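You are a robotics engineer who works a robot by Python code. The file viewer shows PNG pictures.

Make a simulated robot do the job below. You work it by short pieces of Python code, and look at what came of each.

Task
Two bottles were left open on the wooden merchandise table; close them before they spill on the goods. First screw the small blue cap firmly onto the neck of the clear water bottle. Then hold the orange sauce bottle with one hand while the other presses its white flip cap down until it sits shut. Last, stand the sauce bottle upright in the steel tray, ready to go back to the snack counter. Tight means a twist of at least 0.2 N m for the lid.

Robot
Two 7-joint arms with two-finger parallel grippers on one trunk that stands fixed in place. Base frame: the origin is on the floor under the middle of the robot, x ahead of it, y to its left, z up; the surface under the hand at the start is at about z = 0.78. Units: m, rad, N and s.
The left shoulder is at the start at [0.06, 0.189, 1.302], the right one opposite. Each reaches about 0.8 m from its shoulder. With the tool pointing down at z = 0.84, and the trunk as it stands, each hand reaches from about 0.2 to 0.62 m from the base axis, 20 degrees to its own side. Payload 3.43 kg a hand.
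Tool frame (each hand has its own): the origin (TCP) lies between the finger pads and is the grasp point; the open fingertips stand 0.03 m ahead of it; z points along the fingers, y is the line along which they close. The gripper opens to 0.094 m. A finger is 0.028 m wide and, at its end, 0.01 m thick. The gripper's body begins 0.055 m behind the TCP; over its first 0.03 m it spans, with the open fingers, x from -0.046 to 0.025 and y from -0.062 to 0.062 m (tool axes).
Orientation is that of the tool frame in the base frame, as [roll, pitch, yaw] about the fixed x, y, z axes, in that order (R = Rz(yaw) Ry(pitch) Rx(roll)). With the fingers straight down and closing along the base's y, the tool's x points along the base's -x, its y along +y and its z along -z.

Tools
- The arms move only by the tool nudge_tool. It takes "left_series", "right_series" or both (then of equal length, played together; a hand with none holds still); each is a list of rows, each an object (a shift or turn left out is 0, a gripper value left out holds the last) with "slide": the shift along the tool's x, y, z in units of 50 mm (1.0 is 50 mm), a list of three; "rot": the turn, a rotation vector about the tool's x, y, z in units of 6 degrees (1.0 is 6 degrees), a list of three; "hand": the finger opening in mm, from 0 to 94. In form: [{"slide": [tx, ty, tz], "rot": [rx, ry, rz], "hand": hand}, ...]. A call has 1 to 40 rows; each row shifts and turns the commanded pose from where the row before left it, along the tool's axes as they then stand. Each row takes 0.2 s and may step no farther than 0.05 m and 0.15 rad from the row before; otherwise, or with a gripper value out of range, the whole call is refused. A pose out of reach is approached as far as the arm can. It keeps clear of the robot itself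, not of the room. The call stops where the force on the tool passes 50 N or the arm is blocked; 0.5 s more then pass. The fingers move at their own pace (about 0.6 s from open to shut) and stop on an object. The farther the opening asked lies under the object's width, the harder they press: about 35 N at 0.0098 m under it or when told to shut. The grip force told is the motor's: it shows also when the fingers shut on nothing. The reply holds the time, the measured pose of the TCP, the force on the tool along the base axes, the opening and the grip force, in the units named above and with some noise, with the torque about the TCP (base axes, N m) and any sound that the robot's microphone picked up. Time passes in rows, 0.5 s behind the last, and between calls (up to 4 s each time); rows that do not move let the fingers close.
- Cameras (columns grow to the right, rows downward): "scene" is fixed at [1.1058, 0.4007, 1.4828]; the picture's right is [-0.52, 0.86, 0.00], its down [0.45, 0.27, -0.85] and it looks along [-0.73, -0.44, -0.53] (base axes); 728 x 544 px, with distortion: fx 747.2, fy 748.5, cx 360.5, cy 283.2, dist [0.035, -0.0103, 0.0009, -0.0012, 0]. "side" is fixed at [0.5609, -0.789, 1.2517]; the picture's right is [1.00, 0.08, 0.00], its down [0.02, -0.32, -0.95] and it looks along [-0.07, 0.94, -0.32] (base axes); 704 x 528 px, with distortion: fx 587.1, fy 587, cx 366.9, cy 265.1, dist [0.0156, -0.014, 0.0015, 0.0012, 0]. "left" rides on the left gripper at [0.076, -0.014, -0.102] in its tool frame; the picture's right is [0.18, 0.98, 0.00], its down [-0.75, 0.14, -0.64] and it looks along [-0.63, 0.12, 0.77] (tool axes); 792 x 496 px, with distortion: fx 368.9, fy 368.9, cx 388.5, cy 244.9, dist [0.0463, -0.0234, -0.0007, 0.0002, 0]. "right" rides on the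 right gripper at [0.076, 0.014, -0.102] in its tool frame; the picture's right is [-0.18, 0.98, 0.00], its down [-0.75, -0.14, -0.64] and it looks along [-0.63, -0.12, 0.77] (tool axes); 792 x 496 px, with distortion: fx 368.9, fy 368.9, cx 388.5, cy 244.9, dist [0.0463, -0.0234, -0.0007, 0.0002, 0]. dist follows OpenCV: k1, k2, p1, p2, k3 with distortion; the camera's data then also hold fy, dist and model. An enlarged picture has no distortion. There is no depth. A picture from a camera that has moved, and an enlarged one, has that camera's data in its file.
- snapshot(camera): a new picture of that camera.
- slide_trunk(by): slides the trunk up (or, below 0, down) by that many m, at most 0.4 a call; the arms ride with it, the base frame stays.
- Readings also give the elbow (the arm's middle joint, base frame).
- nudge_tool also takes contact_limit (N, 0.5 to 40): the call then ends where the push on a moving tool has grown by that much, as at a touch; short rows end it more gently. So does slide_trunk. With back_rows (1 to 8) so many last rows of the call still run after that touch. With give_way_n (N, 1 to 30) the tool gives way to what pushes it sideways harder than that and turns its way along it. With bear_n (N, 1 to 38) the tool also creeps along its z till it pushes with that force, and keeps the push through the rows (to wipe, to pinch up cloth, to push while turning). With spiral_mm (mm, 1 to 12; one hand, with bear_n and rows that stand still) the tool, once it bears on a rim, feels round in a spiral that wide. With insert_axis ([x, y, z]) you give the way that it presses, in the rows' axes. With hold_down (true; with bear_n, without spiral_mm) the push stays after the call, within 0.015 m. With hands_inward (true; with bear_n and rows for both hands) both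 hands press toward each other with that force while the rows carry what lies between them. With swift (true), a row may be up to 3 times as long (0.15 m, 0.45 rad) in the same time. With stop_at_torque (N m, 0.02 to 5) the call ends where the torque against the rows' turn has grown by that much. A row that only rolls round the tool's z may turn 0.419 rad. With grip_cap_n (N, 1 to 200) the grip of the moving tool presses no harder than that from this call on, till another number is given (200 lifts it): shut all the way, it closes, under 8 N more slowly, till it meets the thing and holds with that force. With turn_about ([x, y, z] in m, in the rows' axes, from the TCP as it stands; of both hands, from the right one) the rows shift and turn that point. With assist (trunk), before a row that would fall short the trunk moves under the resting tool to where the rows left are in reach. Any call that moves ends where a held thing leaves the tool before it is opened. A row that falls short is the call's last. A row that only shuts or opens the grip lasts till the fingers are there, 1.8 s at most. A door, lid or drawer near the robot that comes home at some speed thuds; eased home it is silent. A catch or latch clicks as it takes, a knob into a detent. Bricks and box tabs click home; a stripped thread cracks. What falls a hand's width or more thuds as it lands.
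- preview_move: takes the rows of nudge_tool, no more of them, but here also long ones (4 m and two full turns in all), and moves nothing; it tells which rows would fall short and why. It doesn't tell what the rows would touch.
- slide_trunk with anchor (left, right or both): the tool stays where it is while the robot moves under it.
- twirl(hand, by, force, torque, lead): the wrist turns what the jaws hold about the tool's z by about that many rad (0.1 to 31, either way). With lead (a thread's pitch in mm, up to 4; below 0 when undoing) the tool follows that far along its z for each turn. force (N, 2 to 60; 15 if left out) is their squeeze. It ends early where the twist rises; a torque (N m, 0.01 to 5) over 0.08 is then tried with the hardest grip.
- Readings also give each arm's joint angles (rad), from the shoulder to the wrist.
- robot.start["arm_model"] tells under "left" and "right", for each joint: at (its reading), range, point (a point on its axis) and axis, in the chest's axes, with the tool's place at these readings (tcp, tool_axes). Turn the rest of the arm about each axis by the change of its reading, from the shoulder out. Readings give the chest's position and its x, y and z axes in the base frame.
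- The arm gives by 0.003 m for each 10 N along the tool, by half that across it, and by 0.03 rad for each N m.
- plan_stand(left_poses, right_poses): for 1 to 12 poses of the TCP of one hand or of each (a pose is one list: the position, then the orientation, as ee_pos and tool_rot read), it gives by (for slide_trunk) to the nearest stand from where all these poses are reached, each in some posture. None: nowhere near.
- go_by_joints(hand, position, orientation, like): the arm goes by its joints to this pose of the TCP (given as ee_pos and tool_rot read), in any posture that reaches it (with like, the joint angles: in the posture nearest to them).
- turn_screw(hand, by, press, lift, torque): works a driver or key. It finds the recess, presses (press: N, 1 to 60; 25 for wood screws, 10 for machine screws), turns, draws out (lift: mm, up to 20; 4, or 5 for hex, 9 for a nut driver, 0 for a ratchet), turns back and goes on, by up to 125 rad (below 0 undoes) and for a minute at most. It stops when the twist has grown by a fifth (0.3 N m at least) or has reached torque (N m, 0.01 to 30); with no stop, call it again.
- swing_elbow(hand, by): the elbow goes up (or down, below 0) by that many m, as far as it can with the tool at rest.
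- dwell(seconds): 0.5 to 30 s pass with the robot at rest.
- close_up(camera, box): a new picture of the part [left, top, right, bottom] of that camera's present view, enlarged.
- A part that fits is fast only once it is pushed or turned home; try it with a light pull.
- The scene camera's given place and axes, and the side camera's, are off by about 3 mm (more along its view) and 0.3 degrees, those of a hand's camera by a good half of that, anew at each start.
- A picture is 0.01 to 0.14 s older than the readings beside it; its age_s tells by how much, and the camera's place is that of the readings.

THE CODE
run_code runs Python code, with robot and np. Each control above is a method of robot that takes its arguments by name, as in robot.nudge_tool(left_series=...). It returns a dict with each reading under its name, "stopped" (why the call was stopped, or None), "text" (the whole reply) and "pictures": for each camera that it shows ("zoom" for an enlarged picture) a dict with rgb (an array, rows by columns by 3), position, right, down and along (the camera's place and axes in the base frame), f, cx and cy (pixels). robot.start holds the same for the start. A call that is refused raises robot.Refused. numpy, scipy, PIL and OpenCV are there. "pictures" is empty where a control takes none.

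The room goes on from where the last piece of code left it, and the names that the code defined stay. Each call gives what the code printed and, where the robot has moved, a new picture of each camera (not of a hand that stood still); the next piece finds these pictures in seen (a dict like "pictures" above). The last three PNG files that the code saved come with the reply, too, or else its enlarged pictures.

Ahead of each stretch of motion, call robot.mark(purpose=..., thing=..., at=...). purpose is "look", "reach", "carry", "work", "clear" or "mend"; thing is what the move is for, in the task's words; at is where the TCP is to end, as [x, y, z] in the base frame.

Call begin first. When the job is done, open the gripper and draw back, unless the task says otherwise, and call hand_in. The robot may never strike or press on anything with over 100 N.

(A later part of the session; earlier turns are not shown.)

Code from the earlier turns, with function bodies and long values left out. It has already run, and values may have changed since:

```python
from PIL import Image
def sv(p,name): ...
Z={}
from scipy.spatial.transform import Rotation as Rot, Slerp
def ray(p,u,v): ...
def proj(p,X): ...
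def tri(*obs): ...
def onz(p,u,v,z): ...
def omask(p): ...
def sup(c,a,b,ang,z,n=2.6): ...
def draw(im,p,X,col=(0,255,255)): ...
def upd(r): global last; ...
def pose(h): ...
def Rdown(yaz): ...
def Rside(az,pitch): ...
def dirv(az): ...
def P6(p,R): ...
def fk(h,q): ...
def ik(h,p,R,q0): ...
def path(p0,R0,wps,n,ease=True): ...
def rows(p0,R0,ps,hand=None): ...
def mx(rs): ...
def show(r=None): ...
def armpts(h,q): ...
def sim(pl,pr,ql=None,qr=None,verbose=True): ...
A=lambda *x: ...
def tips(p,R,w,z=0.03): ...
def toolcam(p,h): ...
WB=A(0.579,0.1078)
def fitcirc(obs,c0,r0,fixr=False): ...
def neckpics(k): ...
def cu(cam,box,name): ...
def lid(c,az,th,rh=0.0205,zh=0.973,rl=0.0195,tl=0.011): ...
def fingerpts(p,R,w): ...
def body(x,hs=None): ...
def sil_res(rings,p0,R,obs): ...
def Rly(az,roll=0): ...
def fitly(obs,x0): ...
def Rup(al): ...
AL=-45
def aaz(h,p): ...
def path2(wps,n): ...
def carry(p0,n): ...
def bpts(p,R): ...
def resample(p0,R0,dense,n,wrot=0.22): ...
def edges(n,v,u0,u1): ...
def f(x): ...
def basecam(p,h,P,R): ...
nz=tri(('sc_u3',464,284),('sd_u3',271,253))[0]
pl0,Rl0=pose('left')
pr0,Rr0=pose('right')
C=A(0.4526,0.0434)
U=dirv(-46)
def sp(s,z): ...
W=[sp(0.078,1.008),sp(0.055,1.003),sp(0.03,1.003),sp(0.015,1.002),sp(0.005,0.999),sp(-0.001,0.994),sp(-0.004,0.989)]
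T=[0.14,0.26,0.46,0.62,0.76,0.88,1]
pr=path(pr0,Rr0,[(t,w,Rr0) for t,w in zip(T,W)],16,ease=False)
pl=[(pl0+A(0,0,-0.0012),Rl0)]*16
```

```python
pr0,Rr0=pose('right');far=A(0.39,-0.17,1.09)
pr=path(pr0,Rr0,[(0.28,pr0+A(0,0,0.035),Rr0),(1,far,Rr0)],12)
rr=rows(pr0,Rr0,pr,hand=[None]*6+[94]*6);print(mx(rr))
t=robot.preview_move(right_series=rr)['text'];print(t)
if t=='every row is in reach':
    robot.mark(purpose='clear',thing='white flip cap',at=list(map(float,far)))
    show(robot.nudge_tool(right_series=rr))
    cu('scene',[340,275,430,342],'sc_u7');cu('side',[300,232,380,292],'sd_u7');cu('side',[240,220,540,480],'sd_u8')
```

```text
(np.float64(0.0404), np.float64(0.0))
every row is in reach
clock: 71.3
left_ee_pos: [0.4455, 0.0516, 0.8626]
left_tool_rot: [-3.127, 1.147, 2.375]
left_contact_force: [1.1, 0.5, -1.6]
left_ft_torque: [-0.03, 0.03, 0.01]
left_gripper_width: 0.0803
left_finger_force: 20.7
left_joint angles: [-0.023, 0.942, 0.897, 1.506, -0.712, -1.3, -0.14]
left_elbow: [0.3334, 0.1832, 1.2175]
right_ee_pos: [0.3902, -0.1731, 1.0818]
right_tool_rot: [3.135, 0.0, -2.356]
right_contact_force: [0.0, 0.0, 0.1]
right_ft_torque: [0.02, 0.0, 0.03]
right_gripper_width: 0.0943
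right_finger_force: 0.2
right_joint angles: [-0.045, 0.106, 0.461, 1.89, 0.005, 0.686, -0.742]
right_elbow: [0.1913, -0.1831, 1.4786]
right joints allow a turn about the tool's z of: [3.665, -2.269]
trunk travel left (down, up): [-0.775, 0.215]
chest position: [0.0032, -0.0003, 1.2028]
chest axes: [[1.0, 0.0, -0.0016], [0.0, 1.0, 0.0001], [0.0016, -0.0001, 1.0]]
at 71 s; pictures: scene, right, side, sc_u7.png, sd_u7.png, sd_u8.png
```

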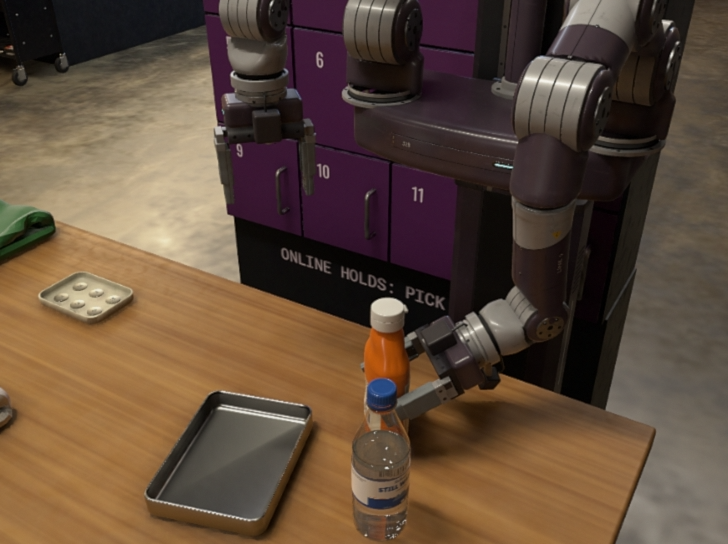

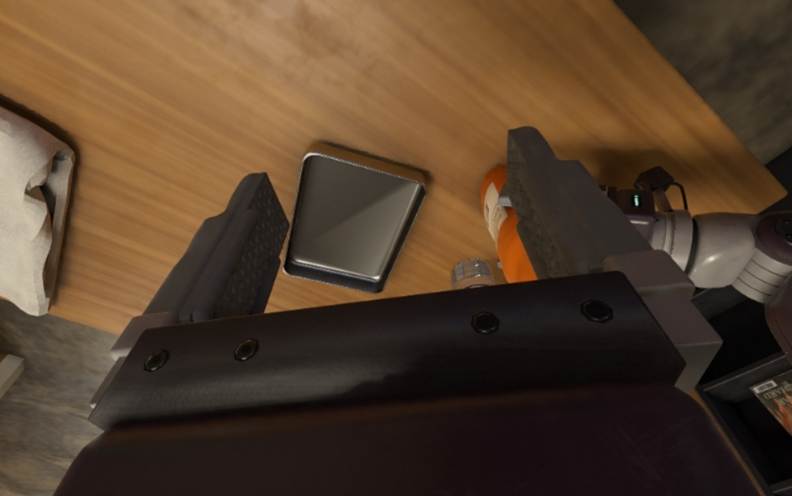

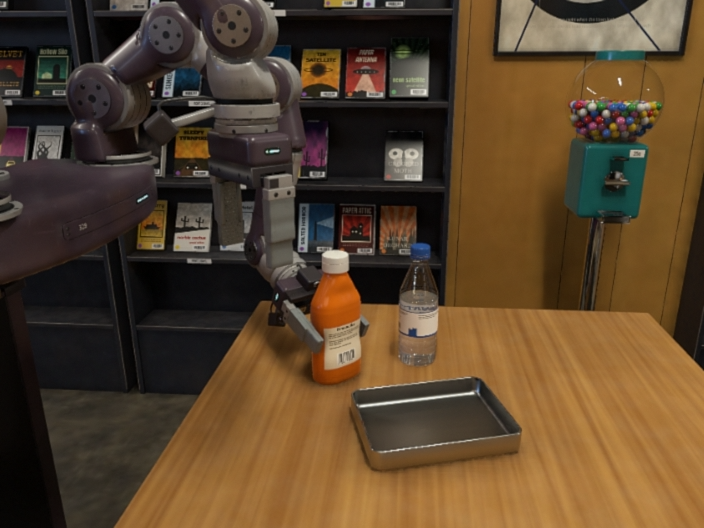

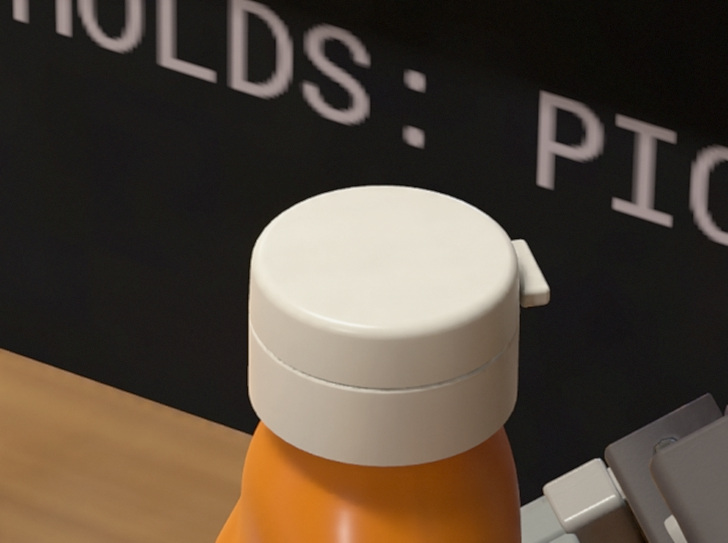

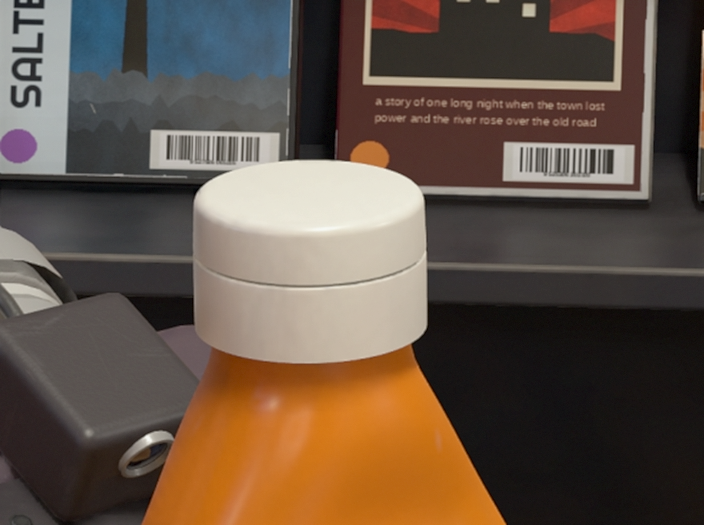

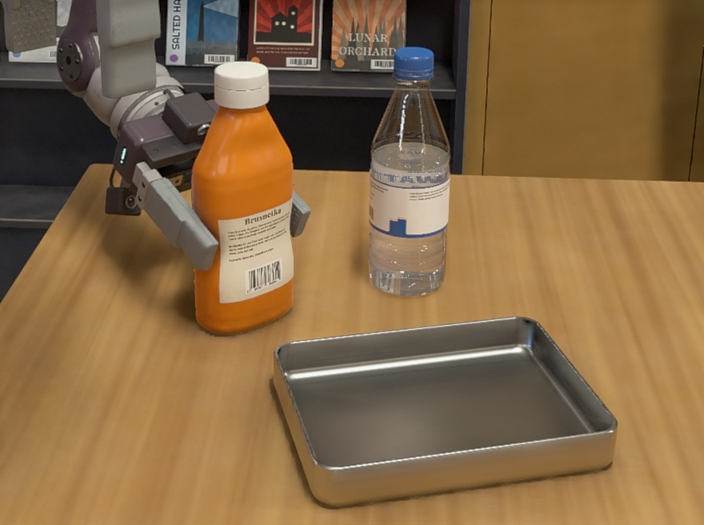

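```python
pl0,Rl0=pose('left')
RT=Rot.from_euler('z',15,degrees=True)*Rl0;sl=Slerp([0,1],Rot.concatenate([Rl0,RT]))
tT=A(0.579,-0.088,pl0[2]+0.002)
pl=path(pl0,Rl0,[(0.14,pl0+A(0.002,-0.003,0.028),sl(0.02)),(0.36,A(0.472,0.010,pl0[2]+0.056),sl(0.35)),(0.72,A(0.562,-0.076,pl0[2]+0.052),sl(0.92)),(0.86,tT+A(-0.001,0,0.034),RT),(1,tT+A(0,0,0.012),RT)],17)
print('water',round(min(np.linalg.norm(np.vstack([bpts(p,R),fingerpts(p,R,0.094)])[:,:2]-WB,axis=1).min()-0.033 for p,R in pl),3))
sim(pl,None);rl=rows(pl0,Rl0,pl);print(mx(rl))
t=robot.preview_move(left_series=rl+rows(pl[-1][0],RT,[(tT-A(0,0,0.005),RT)]))['text'];print(t)
if t=='every row is in reach':
    robot.mark(purpose='carry',thing='orange sauce bottle',at=list(map(float,tT)))
    r=upd(robot.nudge_tool(left_series=rl));print(r['stopped'],r['left_ee_pos'],r['left_contact_force'],r['left_gripper_width'])
    assert r['stopped'] is None
    p1,R1=pose('left')
    show(robot.nudge_tool(left_series=rows(p1,R1,[(p1-A(0,0,z),R1) for z in (0.004,0.007,0.009,0.0105,0.012,0.0135,0.015,0.0165,0.018,0.0195)]),contact_limit=5))
    cu('scene',[120,320,400,540],'sc_t1');cu('side',[280,260,560,480],'sd_t1')
```

```text
water 0.042
dist [0.29 0.29 0.28 0.27 0.26 0.25 0.24 0.23 0.22 0.21 0.2  0.19 0.19 0.19 0.19 0.19 0.19] 
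err 0.0 
ql [-0.48  1.13  0.59  1.16 -0.05 -0.88  0.02] qr [-0.04  0.11  0.46  1.89  0.    0.69 -0.74]
(np.float64(0.0319), np.float64(0.033))
every row is in reach
None [0.5783, -0.0887, 0.8758] [-0.6, -0.1, -5.8] 0.0803
clock: 77.4
left_ee_pos: [0.5797, -0.089, 0.8671]
left_tool_rot: [-3.123, 1.148, 2.633]
left_contact_force: [0.4, 0.7, -4.1]
left_ft_torque: [0.06, -0.08, -0.01]
left_gripper_width: 0.0803
left_finger_force: 20.6
left_joint angles: [-0.475, 1.152, 0.597, 1.127, -0.066, -0.887, 0.028]
left_elbow: [0.3201, 0.0546, 1.2072]
right_ee_pos: [0.3907, -0.1735, 1.0814]
right_tool_rot: [3.138, -0.003, -2.357]
right_contact_force: [-0.5, 0.2, -0.4]
right_ft_torque: [-0.03, -0.02, 0.01]
right_gripper_width: 0.0943
right_finger_force: 0.0
right_joint angles: [-0.049, 0.106, 0.461, 1.89, 0.0, 0.688, -0.735]
right_elbow: [0.1916, -0.1844, 1.4781]
left joints allow a turn about the tool's z of: [2.967, -2.967]
trunk travel left (down, up): [-0.775, 0.215]
chest position: [0.0022, -0.0006, 1.2012]
chest axes: [[1.0, 0.0, -0.0021], [0.0, 1.0, 0.0006], [0.0021, -0.0006, 1.0]]
stopped in row 6 (left hand): the force on the tool changed by as much as was asked; the commanded pose now lies on the row's line, as far along as the tool got
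at 77 s; pictures: scene, left, side, sc_t1.png, sd_t1.png
```

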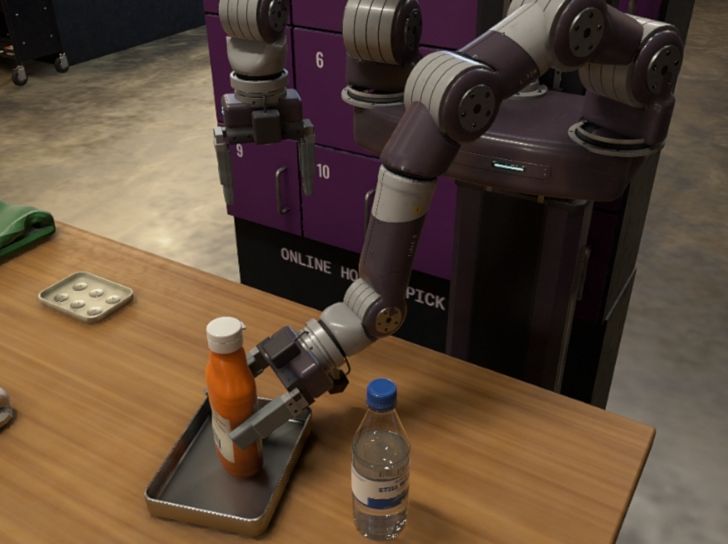

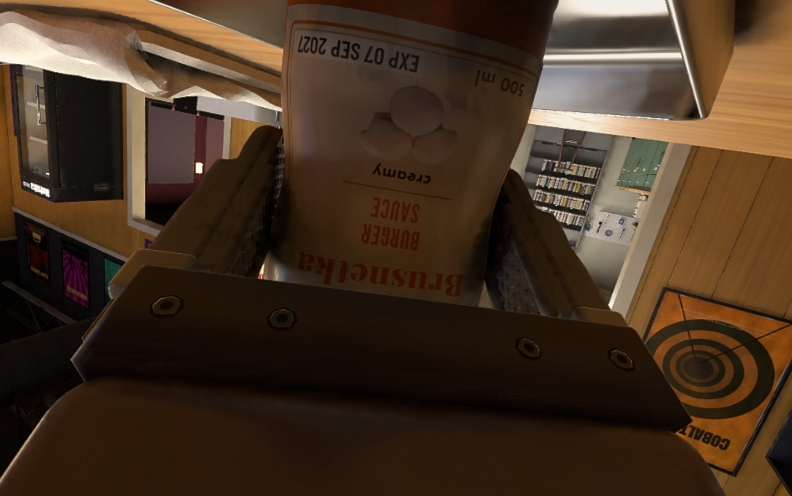

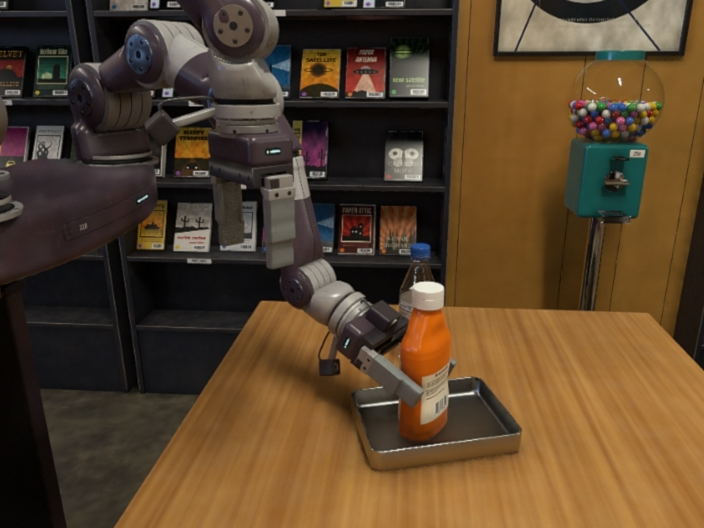

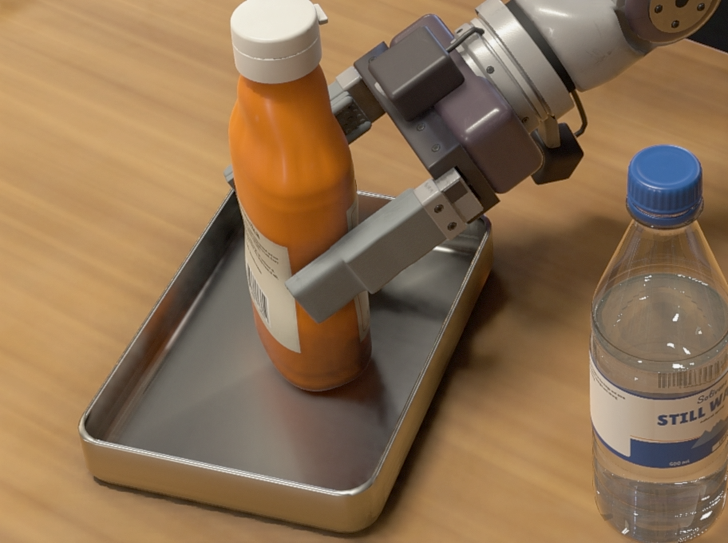

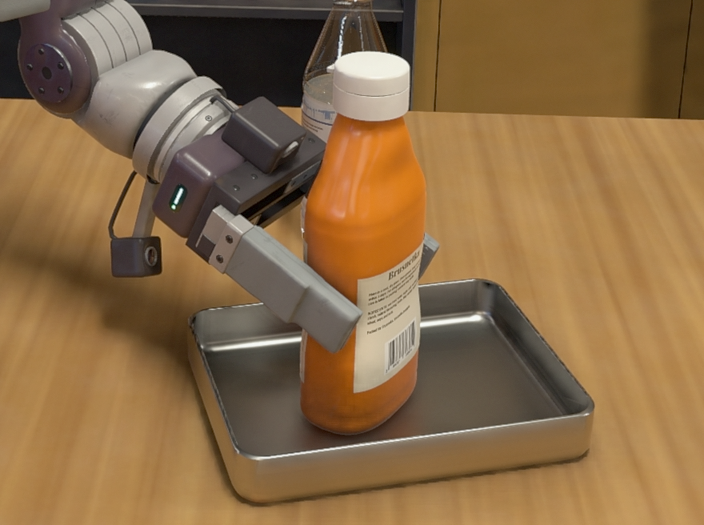

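```python
pl0,Rl0=pose('left');zt=Rl0.apply([0,0,1]);p1=pl0-A(0,0,0.001);end=p1-0.115*zt
ps=[(p1,Rl0)]*4+[(p1-d*zt,Rl0) for d in (0.005,0.014,0.026,0.04,0.056,0.074,0.092,0.107,0.115)]
rl=rows(pl0,Rl0,ps,hand=[None,None]+[94]*11)
t=robot.preview_move(left_series=rl)['text'];print(t)
if t=='every row is in reach':
    robot.mark(purpose='clear',thing='orange sauce bottle',at=list(map(float,end)))
    show(robot.nudge_tool(left_series=rl))
    cu('scene',[120,300,440,540],'sc_e1');cu('side',[280,230,580,480],'sd_e1');cu('scene',[460,360,728,544],'sc_e2')
```

```text
every row is in reach
clock: 80.7
left_ee_pos: [0.4858, -0.0372, 0.9142]
left_tool_rot: [-3.12, 1.146, 2.632]
left_contact_force: [0.0, -0.8, -0.3]
left_ft_torque: [-0.05, -0.02, 0.03]
left_gripper_width: 0.094
left_finger_force: 0.0
left_joint angles: [-0.463, 0.787, 0.843, 1.543, -0.066, -1.18, 0.007]
left_elbow: [0.3027, 0.0688, 1.2711]
right_ee_pos: [0.3905, -0.1732, 1.0816]
right_tool_rot: [3.138, -0.003, -2.357]
right_contact_force: [0.1, -0.4, -0.8]
right_ft_torque: [-0.05, -0.03, -0.01]
right_gripper_width: 0.0943
right_finger_force: 0.0
right_joint angles: [-0.049, 0.108, 0.459, 1.888, 0.0, 0.688, -0.735]
right_elbow: [0.1942, -0.1838, 1.4747]
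left joints allow a turn about the tool's z of: [2.967, -2.967]
trunk travel left (down, up): [-0.775, 0.215]
chest position: [0.0012, -0.0005, 1.2018]
chest axes: [[1.0, 0.0, -0.0015], [0.0, 1.0, 0.0004], [0.0015, -0.0004, 1.0]]
at 81 s; pictures: scene, left, side, sc_e1.png, sd_e1.png, sc_e2.png
```

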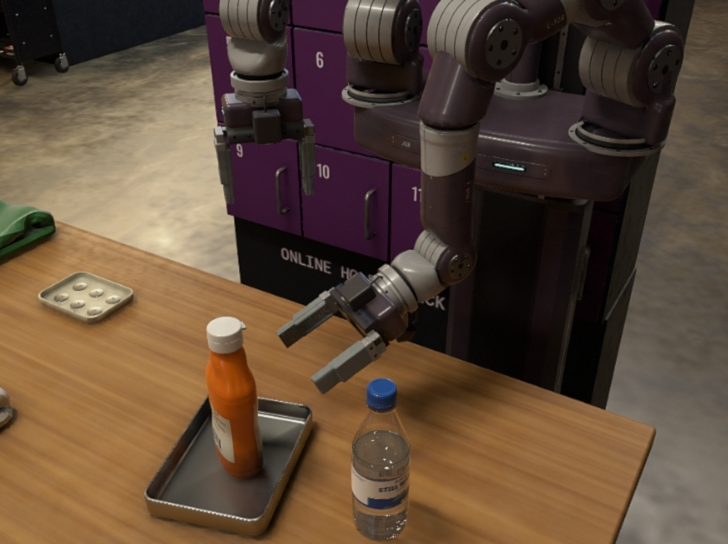

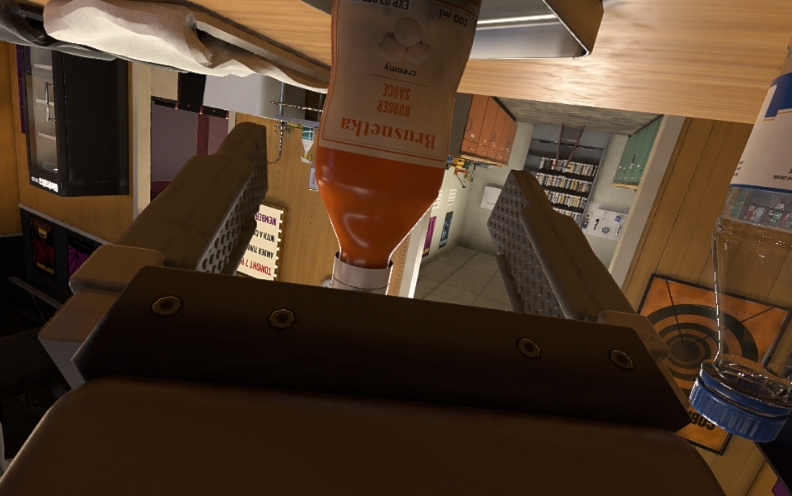

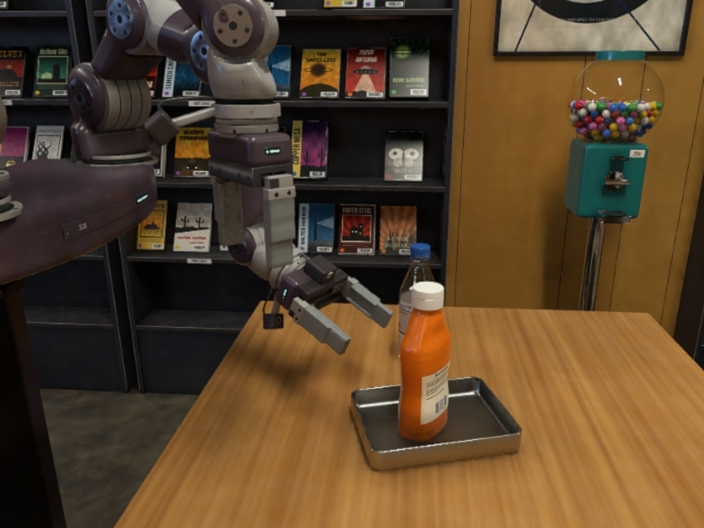

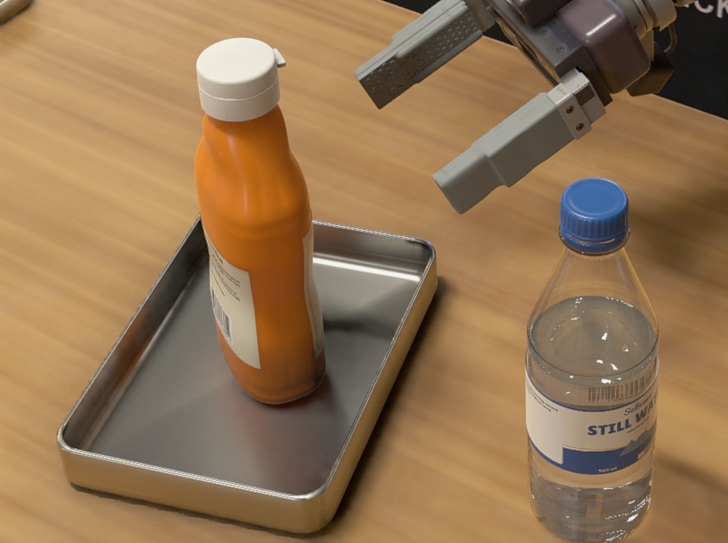

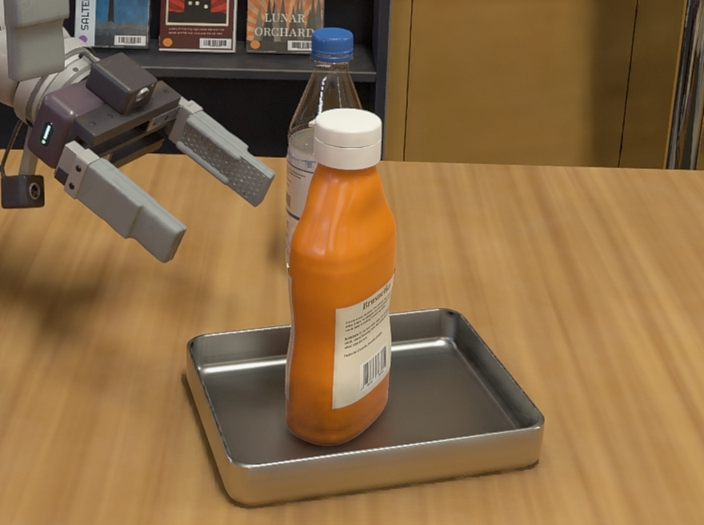

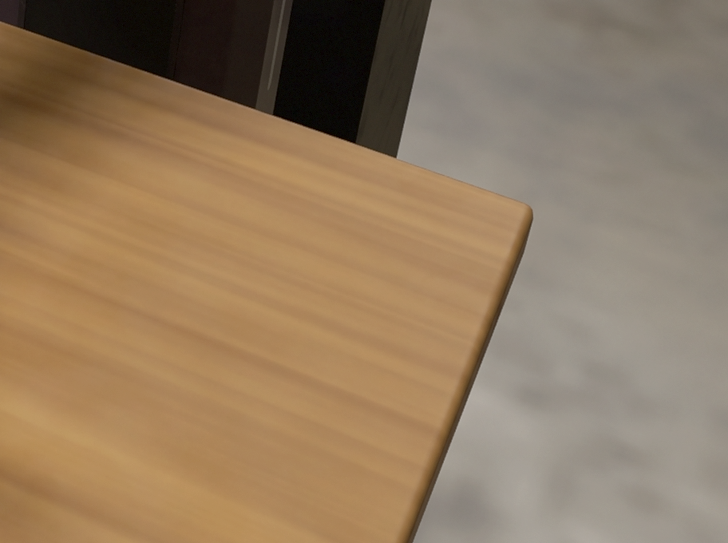

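Request:
hand_in()

```text
Handed in.
```

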